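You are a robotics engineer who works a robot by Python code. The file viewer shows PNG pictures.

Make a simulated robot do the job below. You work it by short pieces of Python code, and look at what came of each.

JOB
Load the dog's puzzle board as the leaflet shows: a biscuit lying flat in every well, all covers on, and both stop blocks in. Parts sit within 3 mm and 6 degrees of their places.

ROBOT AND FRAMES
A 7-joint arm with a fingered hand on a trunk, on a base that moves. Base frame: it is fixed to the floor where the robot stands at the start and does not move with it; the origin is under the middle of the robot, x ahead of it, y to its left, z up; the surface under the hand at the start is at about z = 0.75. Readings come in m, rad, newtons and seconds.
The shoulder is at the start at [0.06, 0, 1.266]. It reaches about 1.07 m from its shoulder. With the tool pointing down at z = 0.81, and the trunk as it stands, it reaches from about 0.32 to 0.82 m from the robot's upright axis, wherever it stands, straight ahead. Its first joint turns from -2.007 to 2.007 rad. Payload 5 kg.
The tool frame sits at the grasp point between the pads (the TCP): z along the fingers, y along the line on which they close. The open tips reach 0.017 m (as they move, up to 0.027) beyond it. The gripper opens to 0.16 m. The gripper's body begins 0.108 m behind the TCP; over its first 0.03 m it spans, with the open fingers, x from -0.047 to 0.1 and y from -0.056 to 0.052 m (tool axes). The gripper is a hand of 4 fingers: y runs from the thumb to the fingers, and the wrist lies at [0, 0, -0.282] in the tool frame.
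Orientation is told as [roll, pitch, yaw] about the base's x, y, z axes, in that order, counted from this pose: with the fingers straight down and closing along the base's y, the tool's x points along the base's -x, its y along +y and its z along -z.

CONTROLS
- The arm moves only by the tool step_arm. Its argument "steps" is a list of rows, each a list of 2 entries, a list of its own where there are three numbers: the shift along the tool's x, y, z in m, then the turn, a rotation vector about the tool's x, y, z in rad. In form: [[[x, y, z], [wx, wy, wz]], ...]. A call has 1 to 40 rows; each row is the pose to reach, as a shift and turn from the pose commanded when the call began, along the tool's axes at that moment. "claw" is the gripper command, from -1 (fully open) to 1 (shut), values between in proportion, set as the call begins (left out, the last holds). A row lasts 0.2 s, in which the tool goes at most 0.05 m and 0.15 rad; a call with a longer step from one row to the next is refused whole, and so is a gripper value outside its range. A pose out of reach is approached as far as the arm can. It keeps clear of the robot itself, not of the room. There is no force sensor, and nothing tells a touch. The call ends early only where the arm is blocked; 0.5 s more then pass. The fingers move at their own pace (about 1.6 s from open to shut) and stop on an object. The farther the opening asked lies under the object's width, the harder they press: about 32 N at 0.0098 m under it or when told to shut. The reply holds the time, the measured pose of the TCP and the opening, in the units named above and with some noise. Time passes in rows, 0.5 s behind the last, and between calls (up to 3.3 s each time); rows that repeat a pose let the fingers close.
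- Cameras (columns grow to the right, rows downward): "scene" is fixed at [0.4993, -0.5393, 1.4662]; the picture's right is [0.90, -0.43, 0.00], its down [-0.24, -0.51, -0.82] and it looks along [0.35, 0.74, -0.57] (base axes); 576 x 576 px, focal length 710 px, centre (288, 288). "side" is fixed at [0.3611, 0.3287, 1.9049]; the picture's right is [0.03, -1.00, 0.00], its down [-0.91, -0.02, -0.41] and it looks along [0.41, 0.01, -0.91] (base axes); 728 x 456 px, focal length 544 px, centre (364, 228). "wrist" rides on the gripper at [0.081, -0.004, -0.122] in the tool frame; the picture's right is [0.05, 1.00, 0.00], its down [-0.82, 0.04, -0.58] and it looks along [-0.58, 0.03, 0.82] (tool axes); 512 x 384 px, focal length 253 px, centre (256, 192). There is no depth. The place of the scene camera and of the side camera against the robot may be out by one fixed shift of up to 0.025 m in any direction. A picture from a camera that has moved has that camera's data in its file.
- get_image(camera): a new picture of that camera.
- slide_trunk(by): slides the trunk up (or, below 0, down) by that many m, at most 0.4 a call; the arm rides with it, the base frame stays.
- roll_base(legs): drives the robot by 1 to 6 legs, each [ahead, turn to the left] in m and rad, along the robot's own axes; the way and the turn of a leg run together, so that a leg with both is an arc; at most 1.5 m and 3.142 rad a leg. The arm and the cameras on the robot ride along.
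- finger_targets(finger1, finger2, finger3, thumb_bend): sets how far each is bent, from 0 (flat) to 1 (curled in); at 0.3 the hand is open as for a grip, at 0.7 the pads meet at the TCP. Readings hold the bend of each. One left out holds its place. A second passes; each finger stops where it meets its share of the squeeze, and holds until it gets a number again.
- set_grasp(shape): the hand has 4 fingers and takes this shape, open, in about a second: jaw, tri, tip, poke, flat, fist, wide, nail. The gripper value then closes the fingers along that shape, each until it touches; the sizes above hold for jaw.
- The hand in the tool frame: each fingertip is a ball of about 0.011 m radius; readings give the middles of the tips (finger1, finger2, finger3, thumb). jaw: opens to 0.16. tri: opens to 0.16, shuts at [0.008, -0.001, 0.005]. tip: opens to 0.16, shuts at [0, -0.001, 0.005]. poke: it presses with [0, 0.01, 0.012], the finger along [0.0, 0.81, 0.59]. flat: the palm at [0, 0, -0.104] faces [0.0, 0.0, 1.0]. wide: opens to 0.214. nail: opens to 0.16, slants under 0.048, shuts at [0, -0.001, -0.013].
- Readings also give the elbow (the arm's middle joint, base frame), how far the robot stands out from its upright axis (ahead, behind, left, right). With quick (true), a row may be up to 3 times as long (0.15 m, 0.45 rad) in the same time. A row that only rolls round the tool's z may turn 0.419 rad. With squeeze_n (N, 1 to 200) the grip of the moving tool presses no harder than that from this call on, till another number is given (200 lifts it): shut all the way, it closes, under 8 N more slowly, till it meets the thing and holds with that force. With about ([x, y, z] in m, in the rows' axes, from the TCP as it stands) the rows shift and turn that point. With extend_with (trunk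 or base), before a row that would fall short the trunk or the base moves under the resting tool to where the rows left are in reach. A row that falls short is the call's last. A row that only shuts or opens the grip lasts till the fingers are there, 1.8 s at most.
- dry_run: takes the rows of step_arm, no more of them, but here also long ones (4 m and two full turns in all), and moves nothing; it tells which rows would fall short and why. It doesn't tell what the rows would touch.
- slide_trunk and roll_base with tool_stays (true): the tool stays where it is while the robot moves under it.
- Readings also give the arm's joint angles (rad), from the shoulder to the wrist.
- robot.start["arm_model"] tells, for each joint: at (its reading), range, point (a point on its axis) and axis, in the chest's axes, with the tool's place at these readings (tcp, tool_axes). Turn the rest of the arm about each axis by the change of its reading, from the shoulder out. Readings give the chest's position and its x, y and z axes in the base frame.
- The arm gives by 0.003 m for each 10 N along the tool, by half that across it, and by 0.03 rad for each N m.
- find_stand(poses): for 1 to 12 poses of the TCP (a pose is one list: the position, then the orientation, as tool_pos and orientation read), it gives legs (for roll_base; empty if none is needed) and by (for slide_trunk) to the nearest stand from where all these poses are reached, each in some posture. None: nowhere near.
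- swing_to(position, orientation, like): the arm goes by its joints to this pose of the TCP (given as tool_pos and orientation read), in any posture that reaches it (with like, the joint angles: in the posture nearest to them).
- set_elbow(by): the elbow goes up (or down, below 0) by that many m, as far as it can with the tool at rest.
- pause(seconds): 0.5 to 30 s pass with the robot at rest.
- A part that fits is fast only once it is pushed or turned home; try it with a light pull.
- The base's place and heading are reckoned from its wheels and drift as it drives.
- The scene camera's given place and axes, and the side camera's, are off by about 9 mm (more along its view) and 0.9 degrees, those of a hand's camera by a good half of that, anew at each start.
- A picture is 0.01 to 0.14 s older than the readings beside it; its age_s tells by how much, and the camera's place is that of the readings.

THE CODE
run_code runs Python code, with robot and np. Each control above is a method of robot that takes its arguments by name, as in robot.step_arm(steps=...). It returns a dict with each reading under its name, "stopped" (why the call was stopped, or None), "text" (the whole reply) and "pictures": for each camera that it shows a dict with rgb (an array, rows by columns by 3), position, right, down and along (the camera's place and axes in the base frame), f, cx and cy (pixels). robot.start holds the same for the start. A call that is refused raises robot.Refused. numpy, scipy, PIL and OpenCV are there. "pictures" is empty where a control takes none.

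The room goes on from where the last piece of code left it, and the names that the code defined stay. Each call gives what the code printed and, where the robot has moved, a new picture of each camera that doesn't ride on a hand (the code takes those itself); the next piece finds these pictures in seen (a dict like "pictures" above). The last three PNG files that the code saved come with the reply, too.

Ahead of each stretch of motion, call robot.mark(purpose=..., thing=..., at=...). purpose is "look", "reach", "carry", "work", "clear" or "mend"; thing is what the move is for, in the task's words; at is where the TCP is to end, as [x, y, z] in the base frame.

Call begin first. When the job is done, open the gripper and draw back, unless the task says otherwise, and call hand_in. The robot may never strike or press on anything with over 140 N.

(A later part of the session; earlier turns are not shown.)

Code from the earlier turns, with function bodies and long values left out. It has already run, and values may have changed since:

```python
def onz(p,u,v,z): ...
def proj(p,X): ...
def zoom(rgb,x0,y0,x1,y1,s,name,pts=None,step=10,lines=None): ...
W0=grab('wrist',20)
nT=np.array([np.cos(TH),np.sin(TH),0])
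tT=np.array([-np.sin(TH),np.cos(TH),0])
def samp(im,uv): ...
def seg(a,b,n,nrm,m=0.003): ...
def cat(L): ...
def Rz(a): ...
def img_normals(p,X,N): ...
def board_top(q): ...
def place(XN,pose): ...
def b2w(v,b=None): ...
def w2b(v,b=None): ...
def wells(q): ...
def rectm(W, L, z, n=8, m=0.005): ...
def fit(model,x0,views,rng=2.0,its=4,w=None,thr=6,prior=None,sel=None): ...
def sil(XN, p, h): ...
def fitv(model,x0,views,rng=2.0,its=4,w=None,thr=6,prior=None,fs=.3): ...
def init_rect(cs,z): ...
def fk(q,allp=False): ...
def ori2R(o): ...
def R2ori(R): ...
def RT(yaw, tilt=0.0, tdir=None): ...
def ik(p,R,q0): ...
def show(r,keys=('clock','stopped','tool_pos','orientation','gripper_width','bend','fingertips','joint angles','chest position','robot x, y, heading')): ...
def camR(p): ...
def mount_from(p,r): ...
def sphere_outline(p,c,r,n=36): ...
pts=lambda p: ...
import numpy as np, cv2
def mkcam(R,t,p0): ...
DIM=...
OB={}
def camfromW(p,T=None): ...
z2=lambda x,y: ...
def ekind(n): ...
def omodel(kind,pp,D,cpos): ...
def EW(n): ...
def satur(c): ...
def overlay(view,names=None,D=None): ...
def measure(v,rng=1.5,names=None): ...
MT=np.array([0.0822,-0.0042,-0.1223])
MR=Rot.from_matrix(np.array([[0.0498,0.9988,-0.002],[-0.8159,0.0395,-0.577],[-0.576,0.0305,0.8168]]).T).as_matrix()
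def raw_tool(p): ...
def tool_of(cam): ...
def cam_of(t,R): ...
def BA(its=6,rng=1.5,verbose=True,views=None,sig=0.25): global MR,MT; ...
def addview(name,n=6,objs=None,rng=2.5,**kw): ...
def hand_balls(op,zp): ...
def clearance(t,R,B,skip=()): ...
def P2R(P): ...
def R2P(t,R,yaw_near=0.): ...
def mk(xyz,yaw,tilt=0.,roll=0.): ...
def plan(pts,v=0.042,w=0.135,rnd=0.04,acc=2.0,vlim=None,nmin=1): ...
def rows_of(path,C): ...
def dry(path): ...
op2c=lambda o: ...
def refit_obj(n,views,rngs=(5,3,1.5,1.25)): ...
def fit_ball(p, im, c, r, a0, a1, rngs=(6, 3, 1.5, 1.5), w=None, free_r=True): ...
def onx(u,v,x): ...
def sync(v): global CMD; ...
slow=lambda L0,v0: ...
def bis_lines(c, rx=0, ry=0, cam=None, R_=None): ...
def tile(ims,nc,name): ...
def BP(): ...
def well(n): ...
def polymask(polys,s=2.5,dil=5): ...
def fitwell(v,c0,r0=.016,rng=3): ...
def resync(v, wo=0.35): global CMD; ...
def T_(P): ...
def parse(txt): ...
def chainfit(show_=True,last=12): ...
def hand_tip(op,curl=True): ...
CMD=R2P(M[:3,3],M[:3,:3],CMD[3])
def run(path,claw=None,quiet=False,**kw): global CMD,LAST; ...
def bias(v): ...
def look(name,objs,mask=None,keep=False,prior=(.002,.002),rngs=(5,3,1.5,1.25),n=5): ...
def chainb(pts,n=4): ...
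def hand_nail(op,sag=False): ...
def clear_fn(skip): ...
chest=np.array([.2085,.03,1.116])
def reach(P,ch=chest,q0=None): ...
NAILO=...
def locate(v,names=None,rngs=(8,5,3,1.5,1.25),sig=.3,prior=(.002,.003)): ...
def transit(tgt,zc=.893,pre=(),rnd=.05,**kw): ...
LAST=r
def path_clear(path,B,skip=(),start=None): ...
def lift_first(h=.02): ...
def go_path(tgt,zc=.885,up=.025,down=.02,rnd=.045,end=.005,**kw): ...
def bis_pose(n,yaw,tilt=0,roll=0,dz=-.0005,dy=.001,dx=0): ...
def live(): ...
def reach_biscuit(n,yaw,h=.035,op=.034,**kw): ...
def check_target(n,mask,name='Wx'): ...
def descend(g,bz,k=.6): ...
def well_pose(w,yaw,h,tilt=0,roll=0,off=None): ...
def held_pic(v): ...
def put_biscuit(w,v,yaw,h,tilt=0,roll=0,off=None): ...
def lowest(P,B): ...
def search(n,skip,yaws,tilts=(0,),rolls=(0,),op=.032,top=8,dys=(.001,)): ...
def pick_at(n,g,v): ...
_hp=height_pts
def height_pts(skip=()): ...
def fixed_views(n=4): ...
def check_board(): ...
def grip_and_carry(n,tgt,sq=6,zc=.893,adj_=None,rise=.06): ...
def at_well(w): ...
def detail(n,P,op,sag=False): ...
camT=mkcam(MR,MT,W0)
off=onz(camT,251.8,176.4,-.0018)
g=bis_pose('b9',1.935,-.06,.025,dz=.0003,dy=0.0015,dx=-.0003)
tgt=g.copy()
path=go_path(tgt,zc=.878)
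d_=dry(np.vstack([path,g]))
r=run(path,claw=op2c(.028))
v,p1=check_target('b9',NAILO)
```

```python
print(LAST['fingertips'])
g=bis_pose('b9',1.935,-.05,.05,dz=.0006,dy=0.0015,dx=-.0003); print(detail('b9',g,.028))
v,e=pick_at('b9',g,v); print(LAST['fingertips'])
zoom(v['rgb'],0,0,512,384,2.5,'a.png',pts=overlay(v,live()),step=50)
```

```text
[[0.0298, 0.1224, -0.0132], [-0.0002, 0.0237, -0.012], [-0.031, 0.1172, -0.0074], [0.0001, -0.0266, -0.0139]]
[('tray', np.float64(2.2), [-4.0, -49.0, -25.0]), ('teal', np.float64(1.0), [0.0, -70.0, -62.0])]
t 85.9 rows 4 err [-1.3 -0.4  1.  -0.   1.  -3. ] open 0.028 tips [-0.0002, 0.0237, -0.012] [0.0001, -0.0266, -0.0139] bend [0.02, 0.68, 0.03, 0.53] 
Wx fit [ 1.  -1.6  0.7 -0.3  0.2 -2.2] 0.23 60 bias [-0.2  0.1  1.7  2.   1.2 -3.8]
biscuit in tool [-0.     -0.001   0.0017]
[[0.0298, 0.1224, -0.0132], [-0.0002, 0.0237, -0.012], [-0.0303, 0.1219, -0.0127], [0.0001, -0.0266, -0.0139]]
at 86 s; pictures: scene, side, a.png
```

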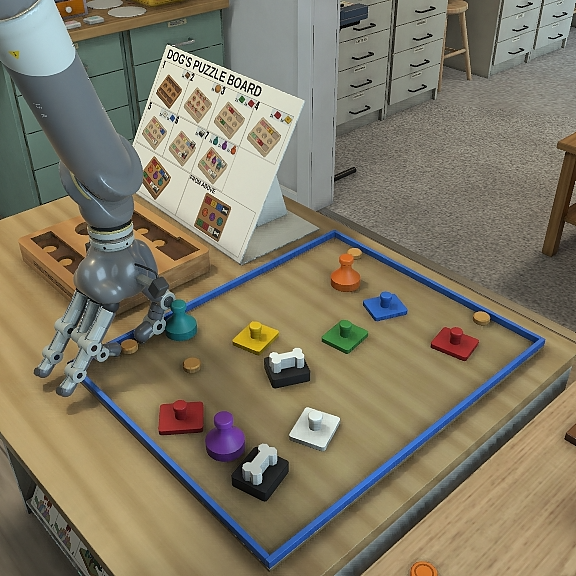

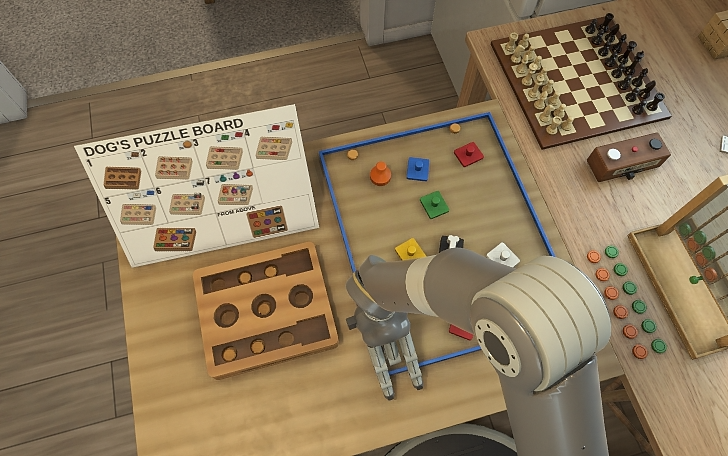

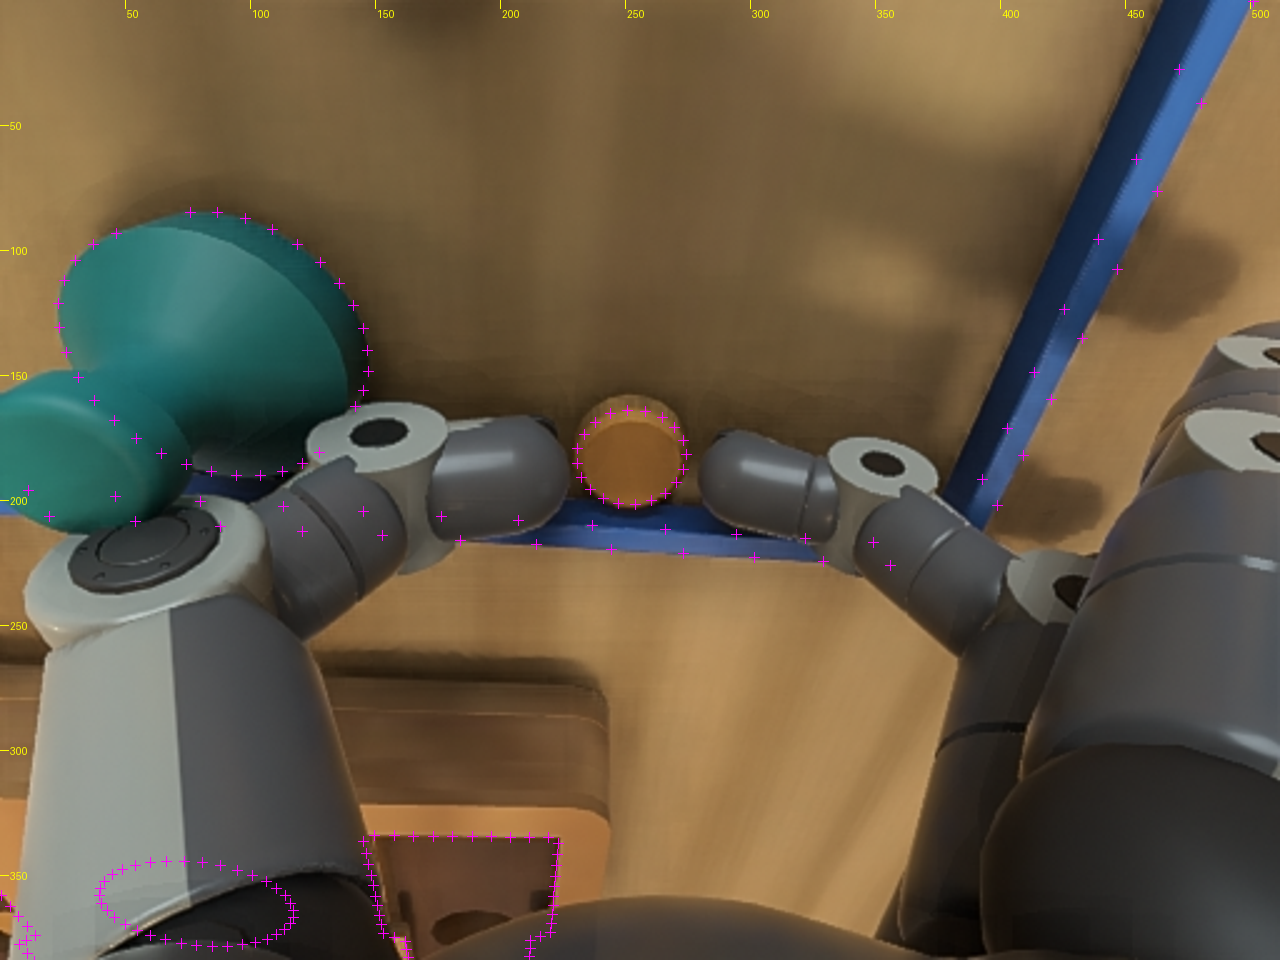

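```python
r=grip_and_carry('b9',well_pose('n2',1.6,.022,0,.0),zc=.885,rise=.075)
v=at_well('n2')
```

```text
rows 12 (0.0349, 'teal', 0) every row is in reach
t 89.2 rows 12 err [-0.3  1.   0.9 -2.  -0.   2. ] open 0.017 tips [0.0005, 0.0196, -0.0108] [0.0003, -0.0213, -0.0137] bend [0.27, 0.71, 0.27, 0.56] 
Wy fit [ 0.9 -0.2 -0.5 -0.8  1.  -0.9] 0.09 172 bias [ 0.1 -0.   0.8  0.3 -0.1 -1.2]
biscuit vs well [ 0.1 -0.1 22.8] [0.03, 0.0951, 0.0039] [-0.0309, 0.0943, 0.0039]
at 89 s; pictures: scene, side, a.png, b.png
```

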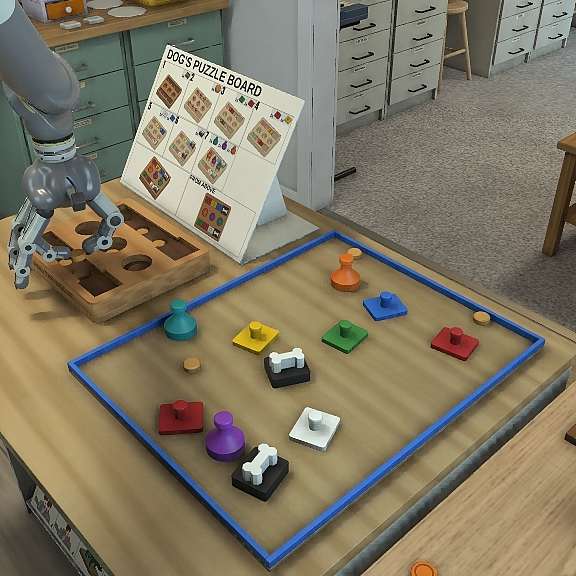

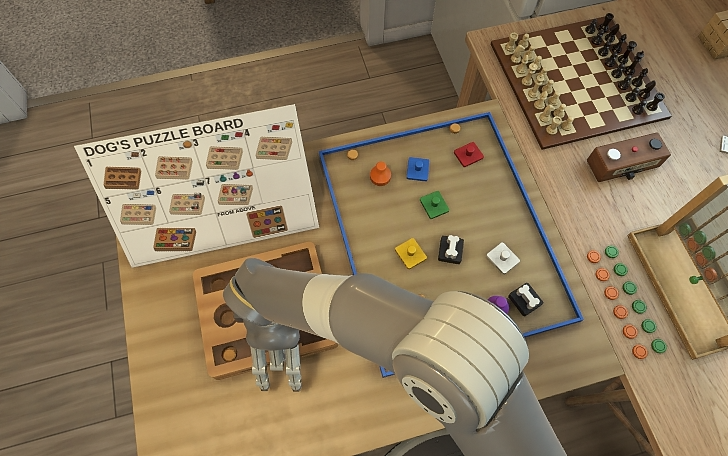

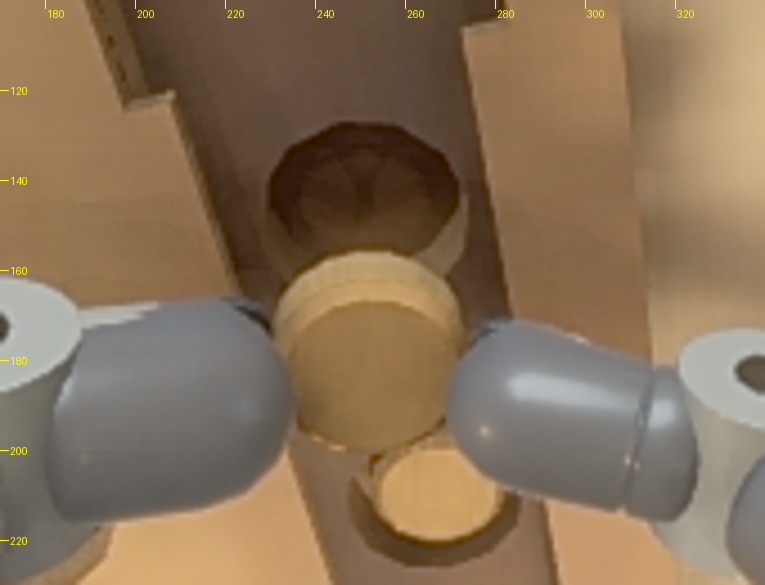

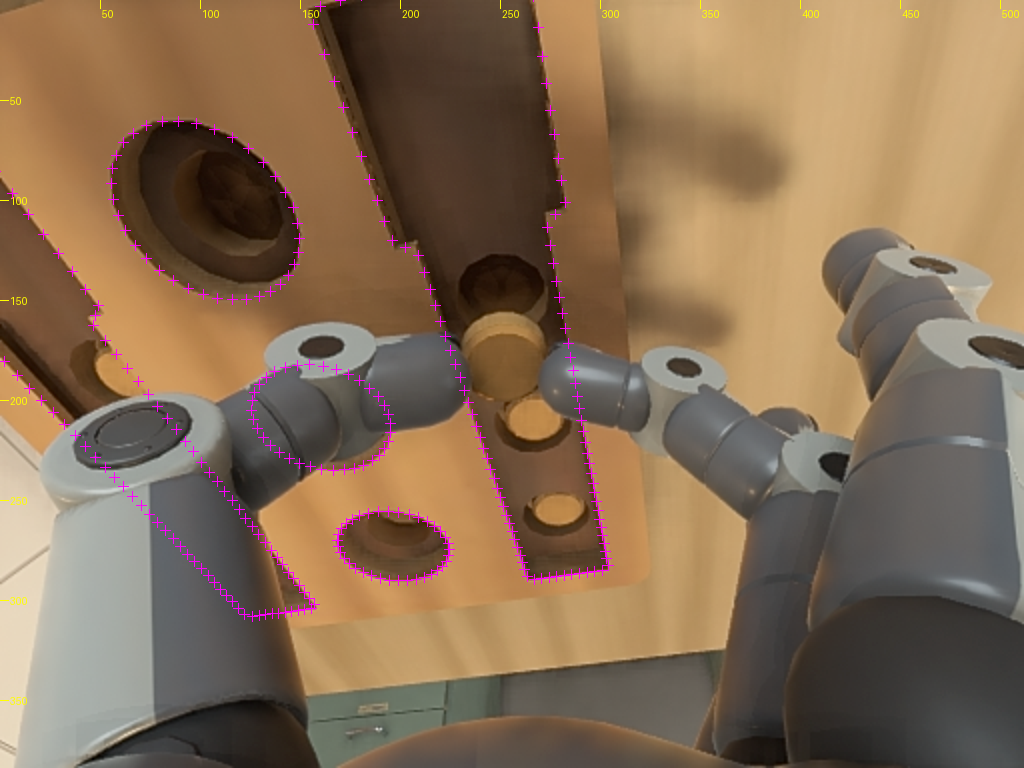

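```python
off=onz(camT,252,177.8,-.0018); off[2]=0
v=put_biscuit('n2',v,1.6,.003,0,0,off=off)
search('b8',(),np.arange(2.0,.5,-.04),(-.1,-.05,0,.05,.1),(.03,.06),top=5,op=.031)
```

```text
t 90.1 rows 3 err [-1.6  0.8  0.5 -2.  -0.   2. ] open 0.017 tips [0.0005, 0.0196, -0.0108] [0.0003, -0.0213, -0.0137] bend [0.27, 0.71, 0.27, 0.56] 
Wy fit [ 1.7  0.3  0.3  1.1  0.3 -0.4] 0.09 163 bias [-1.   0.8  2.1  1.   0.6 -0.9]
biscuit vs well [-0.8  1.1  4.7]
t 91.6 rows 1 err [-1.4  0.9  0.6 -2.  -0.   2. ] open 0.034 tips [0.0001, 0.0281, -0.0117] [-0.0008, -0.0295, -0.0138] bend [0.03, 0.66, 0.03, 0.51] 
Wy fit [ 1.6  0.2 -0.3  1.4  0.1 -0.1] 0.09 168 bias [-0.9  0.8  1.5  1.7  1.4 -1.3]
b8 yaw 1.24 tilt -0.10 roll 0.06 dy 1.0 clear 6.1 spare-table 9.6 sag 6.1 tray
b8 yaw 1.16 tilt 0.00 roll 0.06 dy 1.0 clear 5.3 spare-table 12.3 sag 5.3 tray
b8 yaw 1.08 tilt 0.10 roll 0.06 dy 1.0 clear 5.6 spare-table 9.6 sag 5.3 tray
b8 yaw 0.92 tilt 0.10 roll 0.06 dy 1.0 clear 4.3 spare-table 9.6 sag -0.9 tray
b8 yaw 0.72 tilt 0.10 roll 0.06 dy 1.0 clear 4.5 spare-table 9.6 sag -3.0 tray
at 92 s; pictures: scene, side, a.png
```

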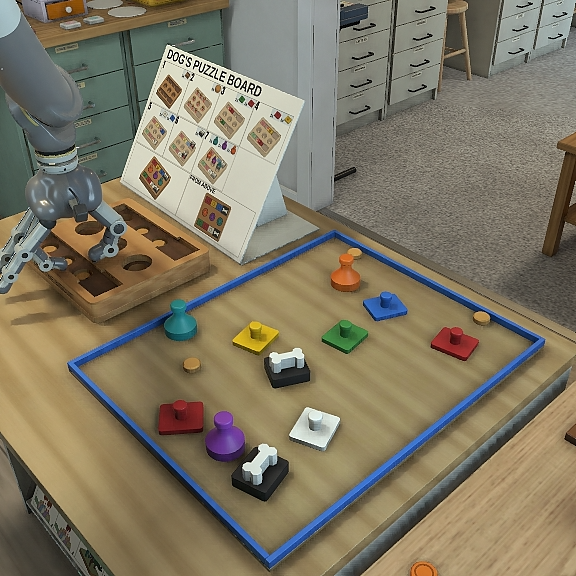

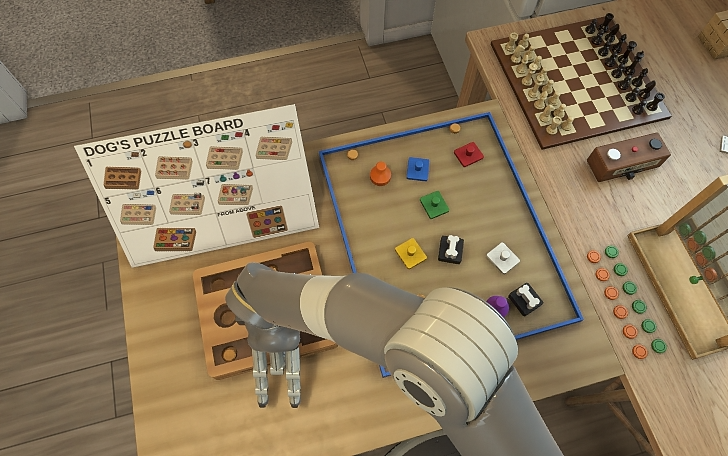

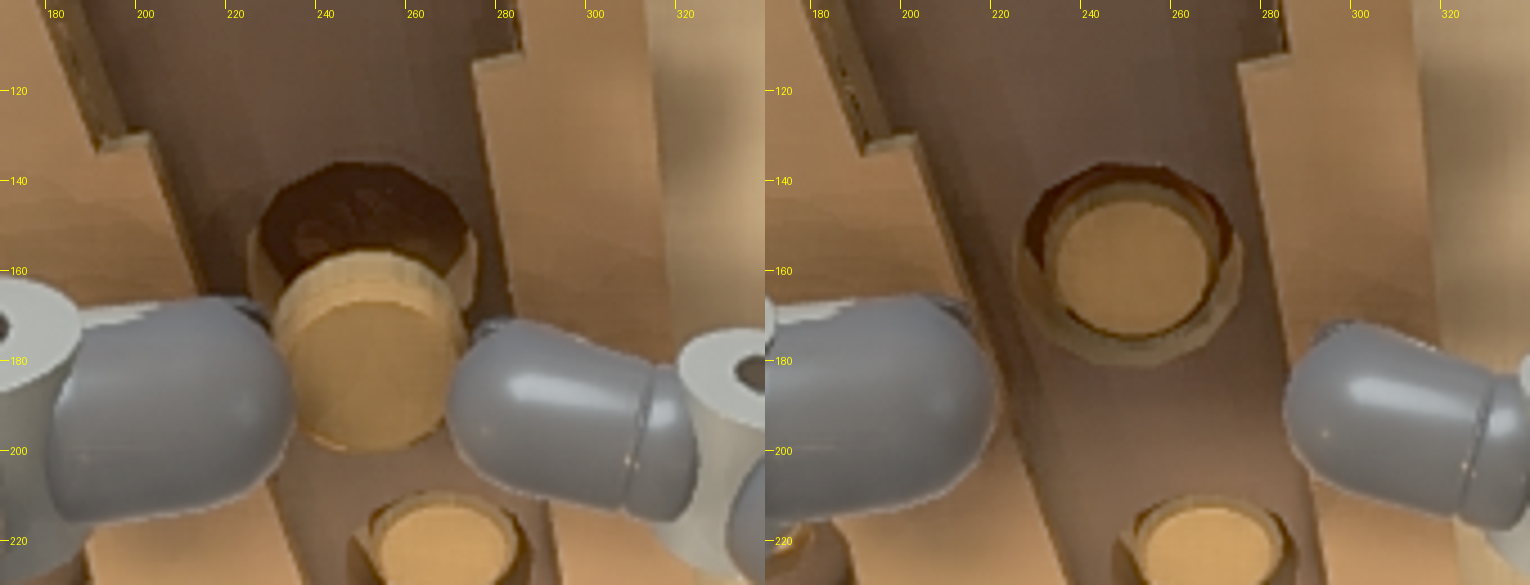

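```python
g=bis_pose('b8',1.17,-.02,.06,dz=.0006,dy=0.001); print(detail('b8',g,.034))
tgt=g.copy(); tgt[2]+=.035
path=go_path(tgt,zc=.878); print('rows',len(path),path_clear(path[1:],hand_nail(.034),start=path[0]),dry(path).split('\n')[0])
print(path_clear(plan([tgt,g],v=.005),hand_nail(.034),('b8',),start=tgt))
robot.mark(purpose='reach',thing='biscuit',at=g[:3].tolist())
r=run(path)
v,p1=check_target('b8',NAILO)
zoom(v['rgb'],0,0,512,384,2,'b.png',pts=overlay(v,live()),step=50)
if np.linalg.norm((p1-OB['b8']['p'])[:2])<.002:
    v,e=pick_at('b8',g,v); print(LAST['fingertips'])
    zoom(v['rgb'],0,0,512,384,2,'a.png',pts=overlay(v,live()),step=50)
```

```text
[('tray', np.float64(4.8), [-30.0, 124.0, -14.0])]
rows 10 (0.0277, 'board', 0) every row is in reach
(0.0048, 'tray', 8)
t 94.1 rows 10 err [ 0.3  0.1 -0.8  4.   3.   2. ] open 0.0337 tips [0.0001, 0.0281, -0.0117] [-0.0008, -0.0295, -0.0138] bend [0.02, 0.66, 0.03, 0.51] 
Wx fit [ 1.1 -0.5  0.9  0.6 -0.4  1. ] 0.17 127 bias [ 0.4  0.  -0.1  5.2  3.1  0.8]
b8 seen off by [ 0.4  0.1 -0.6] (np.float64(0.1927256826320799), 21)
t 95.2 rows 4 err [ 1.2 -0.1 -0.   2.   2.   1. ] open 0.0337 tips [0.0001, 0.0281, -0.0117] [-0.0008, -0.0295, -0.0138] bend [0.02, 0.66, 0.03, 0.51] 
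Wx fit [-0.5 -1.2  0.2 -0.5 -0.1  1.4] 0.31 80 bias [ 1.4  0.2 -0.1  7.4  3.8 -1.3]
biscuit in tool [ 0.0006 -0.0001  0.0006]
[[0.0293, 0.1241, -0.0159], [0.0001, 0.0281, -0.0117], [-0.0303, 0.1223, -0.012], [-0.0008, -0.0295, -0.0138]]
at 95 s; pictures: scene, side, b.png, a.png
```

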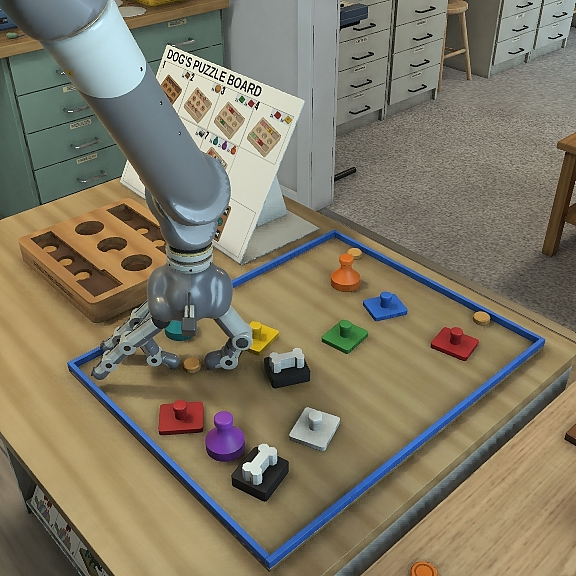

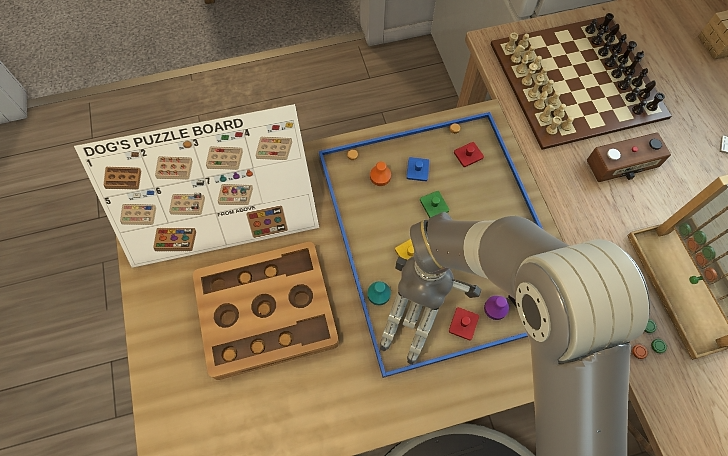

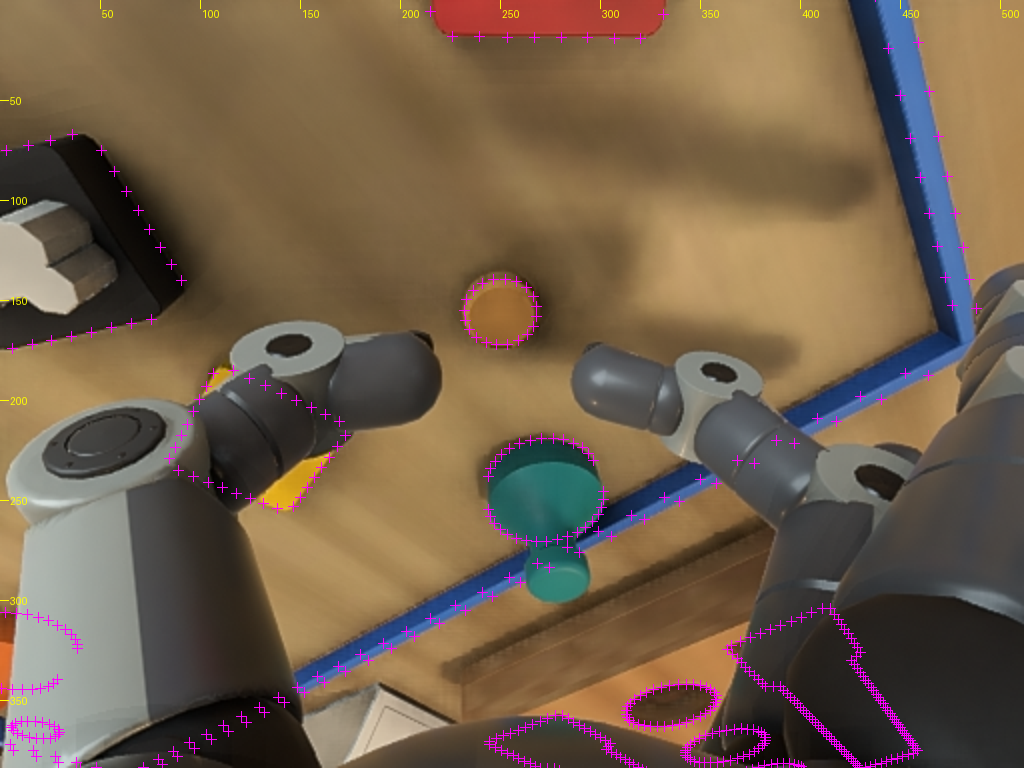

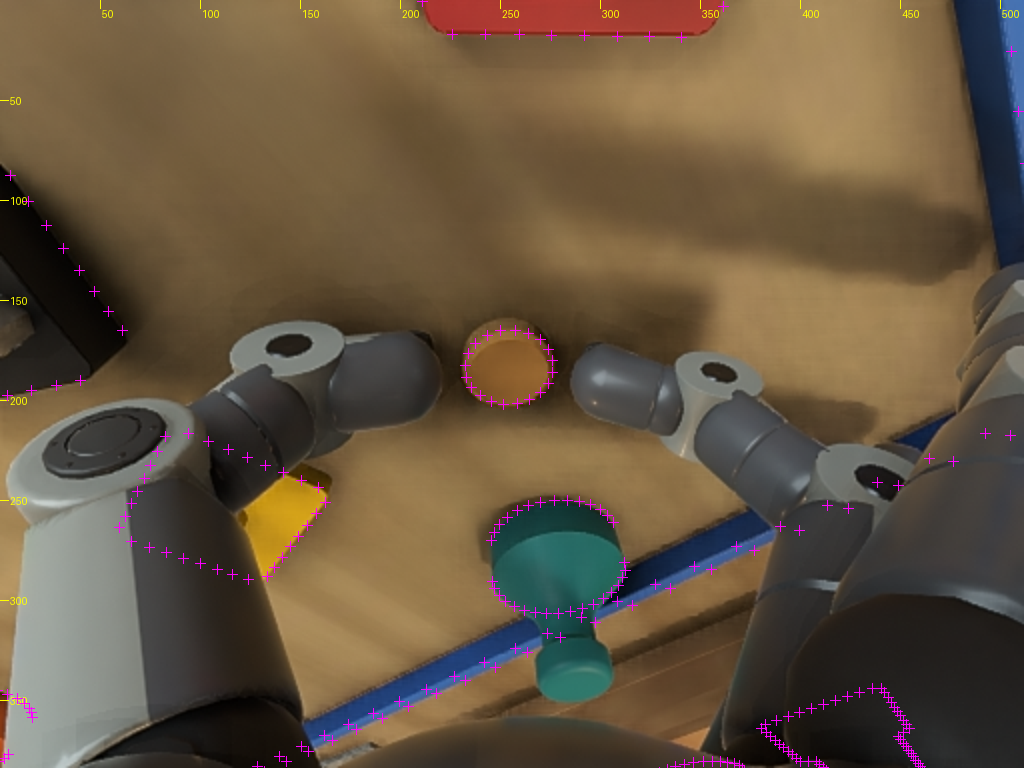

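```python
r=grip_and_carry('b8',well_pose('m2',1.0,.023,0,.09),zc=.892,rise=.075)
v=at_well('m2')
```

```text
rows 13 (0.051, 'teal', 2) every row is in reach
t 99.3 rows 13 err [-1.2  0.  -1.3 -1.  -1.   0. ] open 0.0162 tips [0.0004, 0.0188, -0.0114] [0.0004, -0.0227, -0.0137] bend [0.24, 0.72, 0.26, 0.55] 
Wy fit [ 1.5 -1.   0.3 -0.3 -0.8  0.1] 0.09 162 bias [ 0.5  0.1 -0.9  1.  -1.2 -1.6]
biscuit vs well [ 0.5 -0.1 22.1] [0.0311, 0.0984, 0.0036] [-0.0296, 0.097, 0.005]
at 99 s; pictures: scene, side, a.png, b.png
```

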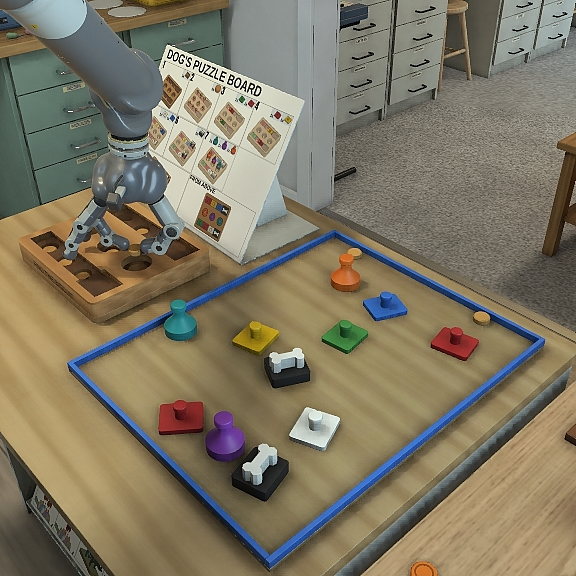

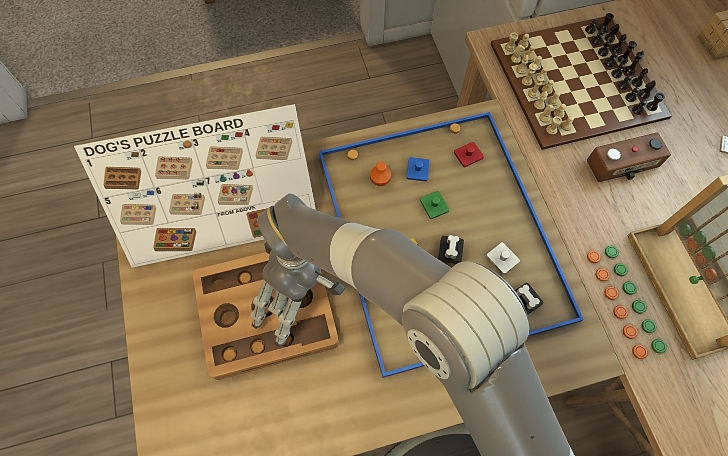

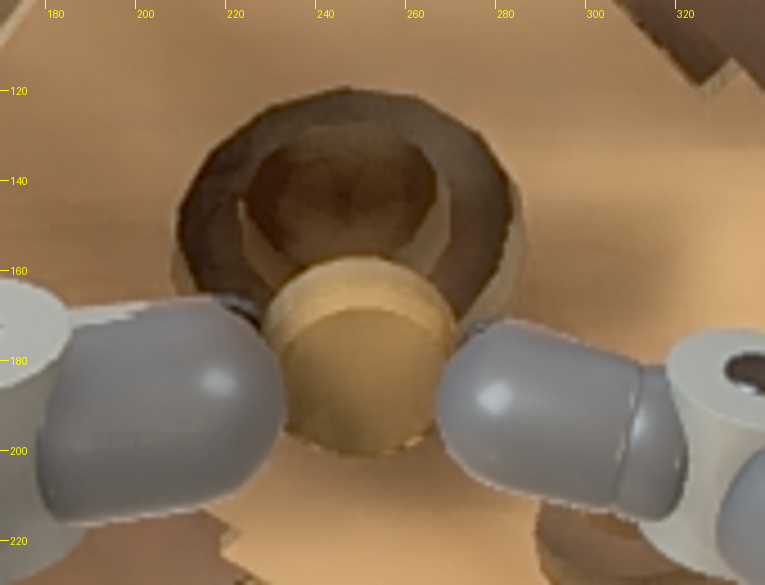

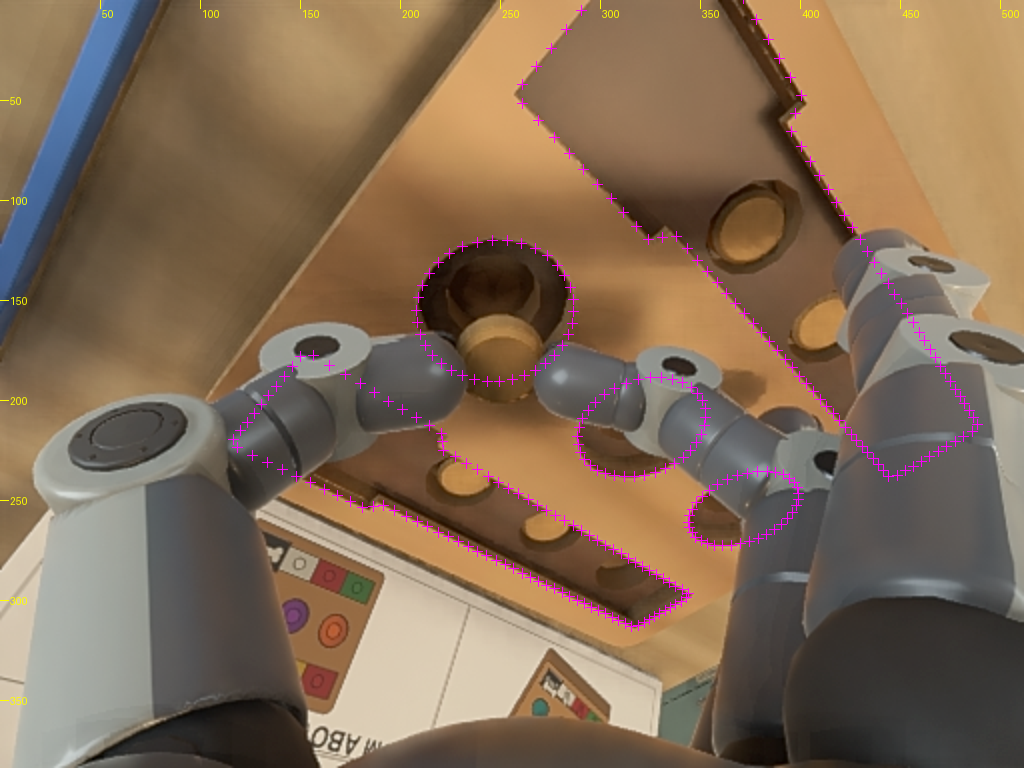

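```python
off=onz(camT,249.8,179,-.0018); off[2]=0
v=put_biscuit('m2',v,1.0,.009,0,.09,off=off)
ch2=chest+Rz(.294)@[.055,0,0]
for n in('b2','b1'):
    f=clear_fn((n,)); B=hand_nail(.031); out=[]
    for yaw in np.arange(-.2,.85,.05):
        for tl in(.08,.12,.16,.2,.24,.28):
            for ro in(0,.03,.06,.09):
                P=bis_pose(n,yaw,tl,ro,dz=.0003+tl*.004+ro*.018,dx=.008*tl); c=f(P[:3],P2R(P),B); lo=lowest(P,B)
                if min(c[0],lo[32:-1].min())>.0015: out.append((min(c[0],lo[32:-1].min()),yaw,tl,ro,c,lo[32:-1].min(),P))
    for tl in(.08,.12,.16,.2,.24,.28):
        o=[x for x in out if x[2]==tl]; o.sort(key=lambda x:-min(x[0],.005)+.02*x[3])
        for x in o[:2]:
            q,e=reach(x[6],ch2,np.array([0.1,1.2,-.2,.7,0,1.3,-2.2])); print(n,'yaw %.2f tilt %.2f roll %.2f clear %.1f %s spare %.1f elbow %.2f short %.1f q7 %.2f'%(x[1],x[2],x[3],x[4][0]*1e3,x[4][1],x[5]*1e3,q[3],e*1e3,q[6]))
```

```text
t 100.2 rows 3 err [ 0.   0.3  0.2 -1.  -1.   0. ] open 0.0162 tips [0.0004, 0.0188, -0.0114] [0.0004, -0.0227, -0.0137] bend [0.24, 0.72, 0.26, 0.55] 
Wy fit [ 1.2 -2.   0.8 -0.3 -1.6  0.3] 0.09 163 bias [-0.3 -0.5  0.2  0.7 -0.1 -1.1]
biscuit vs well [-0.8 -0.4  9.7]
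t 101.7 rows 1 err [ 0.   0.4  0.3 -1.   1.   0. ] open 0.0339 tips [0.0002, 0.0285, -0.0112] [0.0002, -0.0297, -0.0139] bend [0.02, 0.66, 0.02, 0.51] 
Wy fit [ 1.2 -1.8  0.4 -0.2 -1.8  0.1] 0.1 178 bias [-0.2 -0.3 -0.   1.   0.5 -1.3]
b2 yaw 0.25 tilt 0.08 roll 0.03 clear 3.4 tray spare 5.9 elbow 0.20 short 3.4 q7 -2.25
b2 yaw 0.25 tilt 0.08 roll 0.06 clear 3.8 tray spare 10.2 elbow 0.20 short 3.6 q7 -2.27
b2 yaw 0.25 tilt 0.12 roll 0.03 clear 3.6 tray spare 4.8 elbow 0.20 short 2.2 q7 -2.26
b2 yaw 0.25 tilt 0.12 roll 0.06 clear 4.0 tray spare 9.1 elbow 0.20 short 2.4 q7 -2.27
b2 yaw 0.25 tilt 0.16 roll 0.03 clear 3.8 tray spare 3.7 elbow 0.20 short 0.9 q7 -2.26
b2 yaw 0.25 tilt 0.16 roll 0.06 clear 4.2 tray spare 7.9 elbow 0.20 short 1.2 q7 -2.28
b2 yaw 0.25 tilt 0.20 roll 0.06 clear 4.4 tray spare 6.7 elbow 0.28 short 0.0 q7 -2.28
b2 yaw 0.25 tilt 0.20 roll 0.09 clear 4.7 tray spare 10.9 elbow 0.20 short 0.2 q7 -2.30
b2 yaw 0.25 tilt 0.24 roll 0.06 clear 4.7 tray spare 5.5 elbow 0.53 short 0.0 q7 -2.26
b2 yaw 0.25 tilt 0.24 roll 0.09 clear 4.8 tray spare 9.6 elbow 0.50 short 0.0 q7 -2.29
b2 yaw 0.25 tilt 0.28 roll 0.09 clear 5.0 tray spare 8.4 elbow 0.64 short 0.0 q7 -2.28
b2 yaw 0.25 tilt 0.28 roll 0.06 clear 4.9 tray spare 4.3 elbow 0.66 short 0.0 q7 -2.25
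b1 yaw 0.10 tilt 0.08 roll 0.03 clear 5.7 tray spare 5.9 elbow 0.37 short 0.0 q7 -1.79
b1 yaw 0.15 tilt 0.08 roll 0.03 clear 7.2 tray spare 5.9 elbow 0.37 short 0.0 q7 -1.84
b1 yaw 0.10 tilt 0.12 roll 0.03 clear 6.1 tray spare 4.8 elbow 0.57 short 0.0 q7 -1.75
b1 yaw 0.15 tilt 0.12 roll 0.03 clear 7.4 tray spare 4.8 elbow 0.57 short 0.0 q7 -1.80
b1 yaw 0.05 tilt 0.16 roll 0.06 clear 5.5 tray spare 7.9 elbow 0.72 short 0.0 q7 -1.69
b1 yaw 0.10 tilt 0.16 roll 0.06 clear 6.7 tray spare 7.9 elbow 0.72 short 0.0 q7 -1.74
b1 yaw 0.05 tilt 0.20 roll 0.06 clear 5.7 tray spare 6.7 elbow 0.81 short 0.0 q7 -1.67
b1 yaw 0.10 tilt 0.20 roll 0.06 clear 6.9 tray spare 6.7 elbow 0.81 short 0.0 q7 -1.72
b1 yaw 0.05 tilt 0.24 roll 0.06 clear 5.9 tray spare 5.5 elbow 0.89 short 0.0 q7 -1.65
b1 yaw 0.10 tilt 0.24 roll 0.06 clear 7.1 tray spare 5.5 elbow 0.89 short 0.0 q7 -1.71
b1 yaw -0.00 tilt 0.28 roll 0.09 clear 5.5 tray spare 8.4 elbow 0.98 short 0.0 q7 -1.61
b1 yaw 0.05 tilt 0.28 roll 0.09 clear 6.8 tray spare 8.4 elbow 0.98 short 0.0 q7 -1.67
at 102 s; pictures: scene, side, a.png
```

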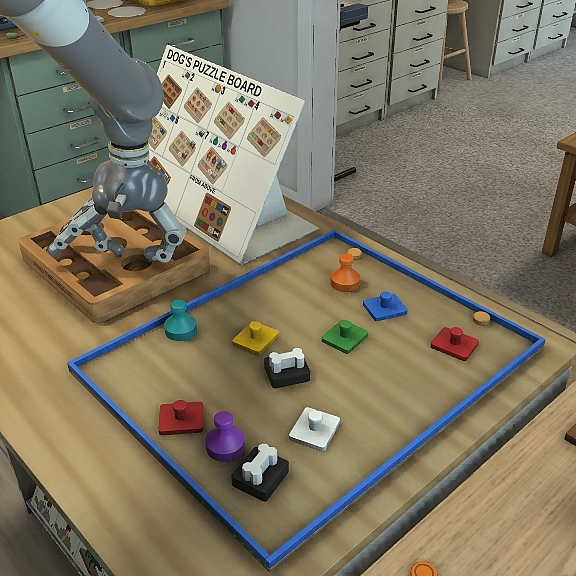

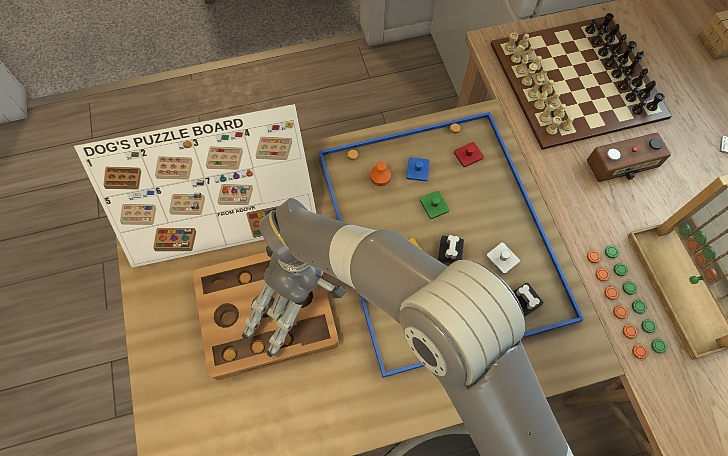

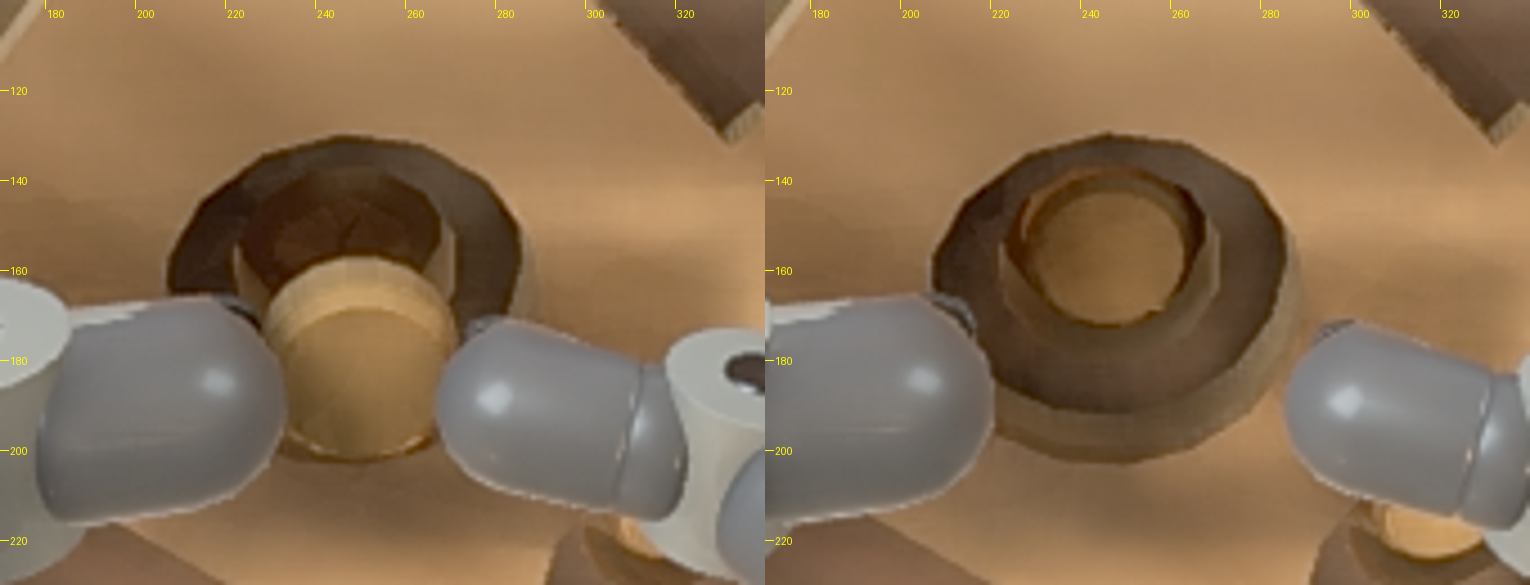

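```python
_hp0=_hp
def _hp(skip=()):
    P,Ln=_hp0(skip); z=DIM['zt']; Q=[]
    for a_ in np.arange(.96,1.14,.008):
        for b_ in np.arange(.148,.26,.008): Q.append(nT*a_+tT*b_+[0,0,z+.003])
        for h_ in np.arange(0,.2,.008):
            if h_<(a_-.955)/.57 and h_<(1.135-a_)*2.5: Q.append(nT*a_+tT*.23+[0,0,z+h_])
    for s_ in np.linspace(0,1,80): Q.append(nT*(.955+.15*s_)+tT*.15+[0,0,z+.26*s_])
    return np.vstack([P,Q]),np.concatenate([Ln,['leaflet']*len(Q)])
g=bis_pose('b2',.25,.25,.06,dz=.002,dx=.002); print(detail('b2',g,.031))
FW=.055; hd=Rz(.294)@[1,0,0]
tgt=g.copy(); tgt[2]+=.05; tgt[:3]-=hd*FW
path=go_path(tgt,zc=.885,down=0); print('rows',len(path),path_clear(path[1:],hand_nail(.034),start=path[0]),dry(path).split('\n')[0])
t2=tgt.copy(); t2[:3]+=hd*FW; print(path_clear([t2],hand_nail(.034),start=tgt))
d_=dry(path); assert d_.startswith('every'),d_
robot.mark(purpose='reach',thing='biscuit',at=g[:3].tolist())
r=run(path,claw=op2c(.030)); print(r['joint angles']); o0=np.array(r['robot x, y, heading']); print(o0,r['chest position'])
v=look('Wx',live(),NAILO); bz0=bias(v)
r=robot.roll_base(legs=[[FW,0]]); LAST=r; show(r); o1=np.array(r['robot x, y, heading'])
Rm=Rz(o1[2]-o0[2]); CMD[:3]=Rm@(CMD[:3]-np.r_[o0[:2],0])+np.r_[o1[:2],0]; CMD[3]+=o1[2]-o0[2]
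v=look('Wx',live(),NAILO,prior=(.004,.005))
zoom(v['rgb'],0,0,512,384,2.5,'a.png',pts=overlay(v,live()),step=50)
```

```text
[('tray', np.float64(4.6), [0.0, 26.0, -12.0])]
rows 16 (0.0286, 'blue', 14) every row is in reach
(0.0295, 'blue', 0)
t 105.4 rows 16 err [ 0.8 -0.7  1.2 -2.   1.  -0. ] open 0.0299 tips [0.0002, 0.0252, -0.0118] [0.0002, -0.0282, -0.0135] bend [0.02, 0.68, 0.01, 0.53] 
[0.272, 1.279, -0.016, 0.588, -0.188, 1.23, -2.208]
[0.2099 0.0293 0.294 ] [0.209, 0.03, 1.1168]
Wx fit [ 0.3 -0.4 -1.   0.2 -0.1 -1.5] 0.14 90 bias [ 0.8 -0.   1.2 -0.6  2.8 -2.4]
clock: 106.9 | tool_pos: [1.1524, 0.112, 0.8397] | orientation: [0.06, -0.252, 0.248] | gripper_width: 0.0299 | bend: [0.02, 0.68, 0.01, 0.53] | fingertips: [[0.0295, 0.1249, -0.0149], [0.0002, 0.0252, -0.0118], [-0.0307, 0.1248, -0.0154], [0.0002, -0.0282, -0.0135]] | joint angles: [0.272, 1.279, -0.014, 0.59, -0.188, 1.229, -2.208] | chest position: [0.2617, 0.0457, 1.1155] | robot x, y, heading: [0.2639, 0.0451, 0.291]
Wx fit [-1.6 -1.6  1.5  4.7 -4.1  2.2] 0.26 65 bias [0.1 3.2 3.3 3.9 9.5 1.5]
at 107 s; pictures: scene, side, a.png
```

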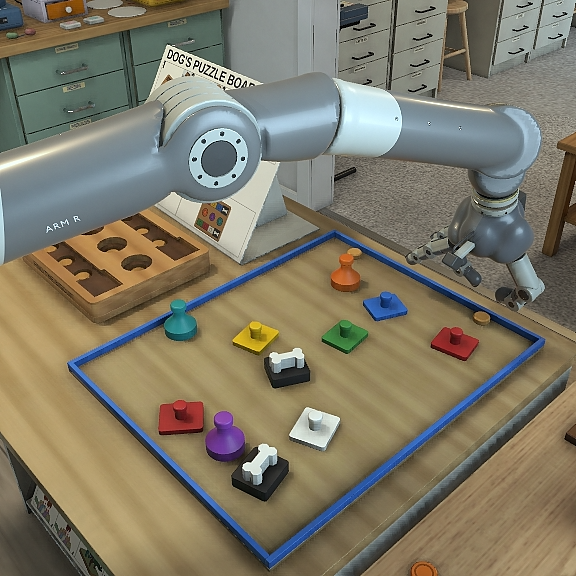

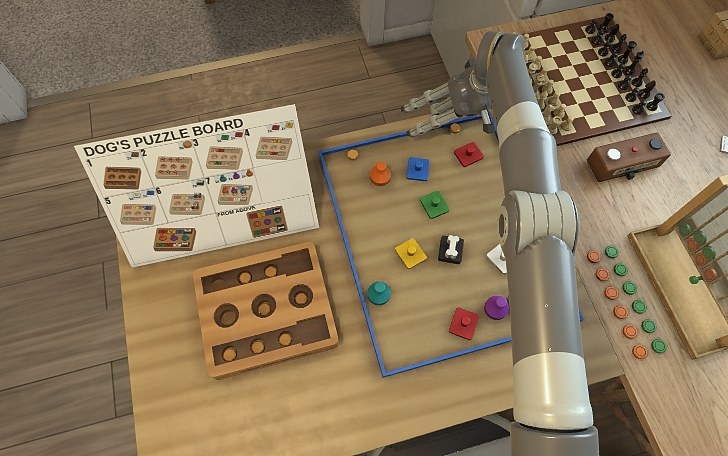

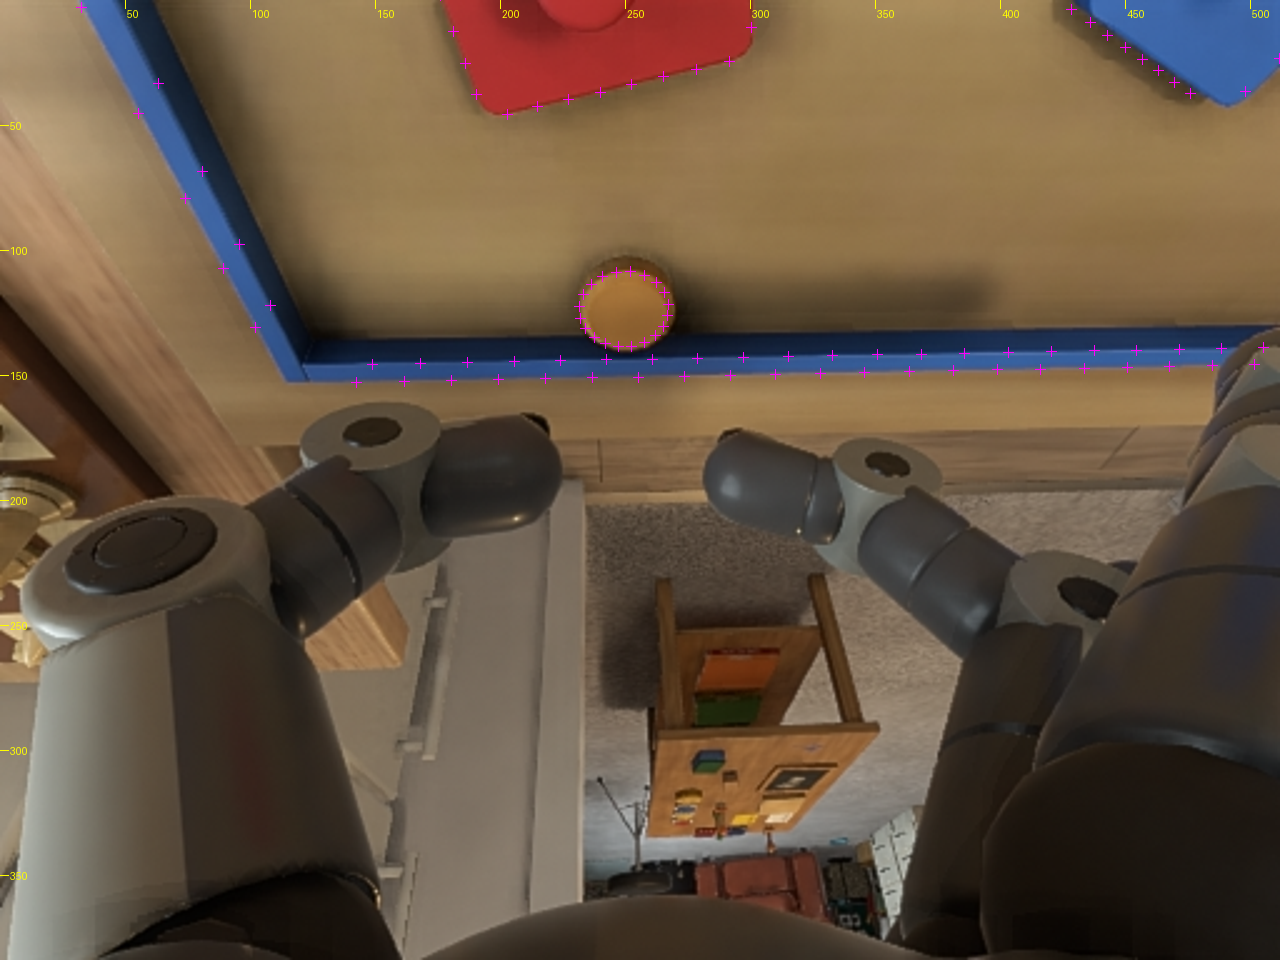

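```python
print(LAST['chest axes'])
CMD=t2.copy()
v=look('Wx',live(),NAILO,prior=(.003,.0015),n=8); print((R2P(*raw_tool(v['raw']),CMD[3])-CMD)*1000)
v,p1=check_target('b2',NAILO)
zoom(v['rgb'],0,0,512,200,3,'a.png',pts=overlay(v,live()),step=50)
vs=fixed_views()
t,R=tool_of(v['cam']); out=[]
for c in LAST['fingertips']: out.append(sphere_outline(vs[0]['cam'],t+R@np.array(c),.0102,12)[0])
zoom(vs[0]['rgb'],390,220,560,340,8,'b.png',pts=proj(vs[0]['cam'],np.vstack(out)),step=20)
```

```text
[[0.9568, 0.2908, -0.0003], [-0.2908, 0.9568, 0.0001], [0.0003, 0.0, 1.0]]
Wx fit [-0.2 -0.4  1.4 -0.3 -0.2  0.3] 0.16 57 bias [ 2.7  0.8  2.5  0.1  4.5 -2.6]
[ 2.91041549  1.24047954  1.17154553 -0.33455939  4.35803127 -2.17175997]
Wx fit [-0.2 -0.4  1.3 -0.7 -0.3  0.5] 0.1 44 bias [ 2.7  0.9  2.5  0.3  4.4 -3. ]
b2 seen off by [-0.1  1.6  3.2] (np.float64(0.15649449320049552), 16)
at 107 s; pictures: a.png, b.png
```

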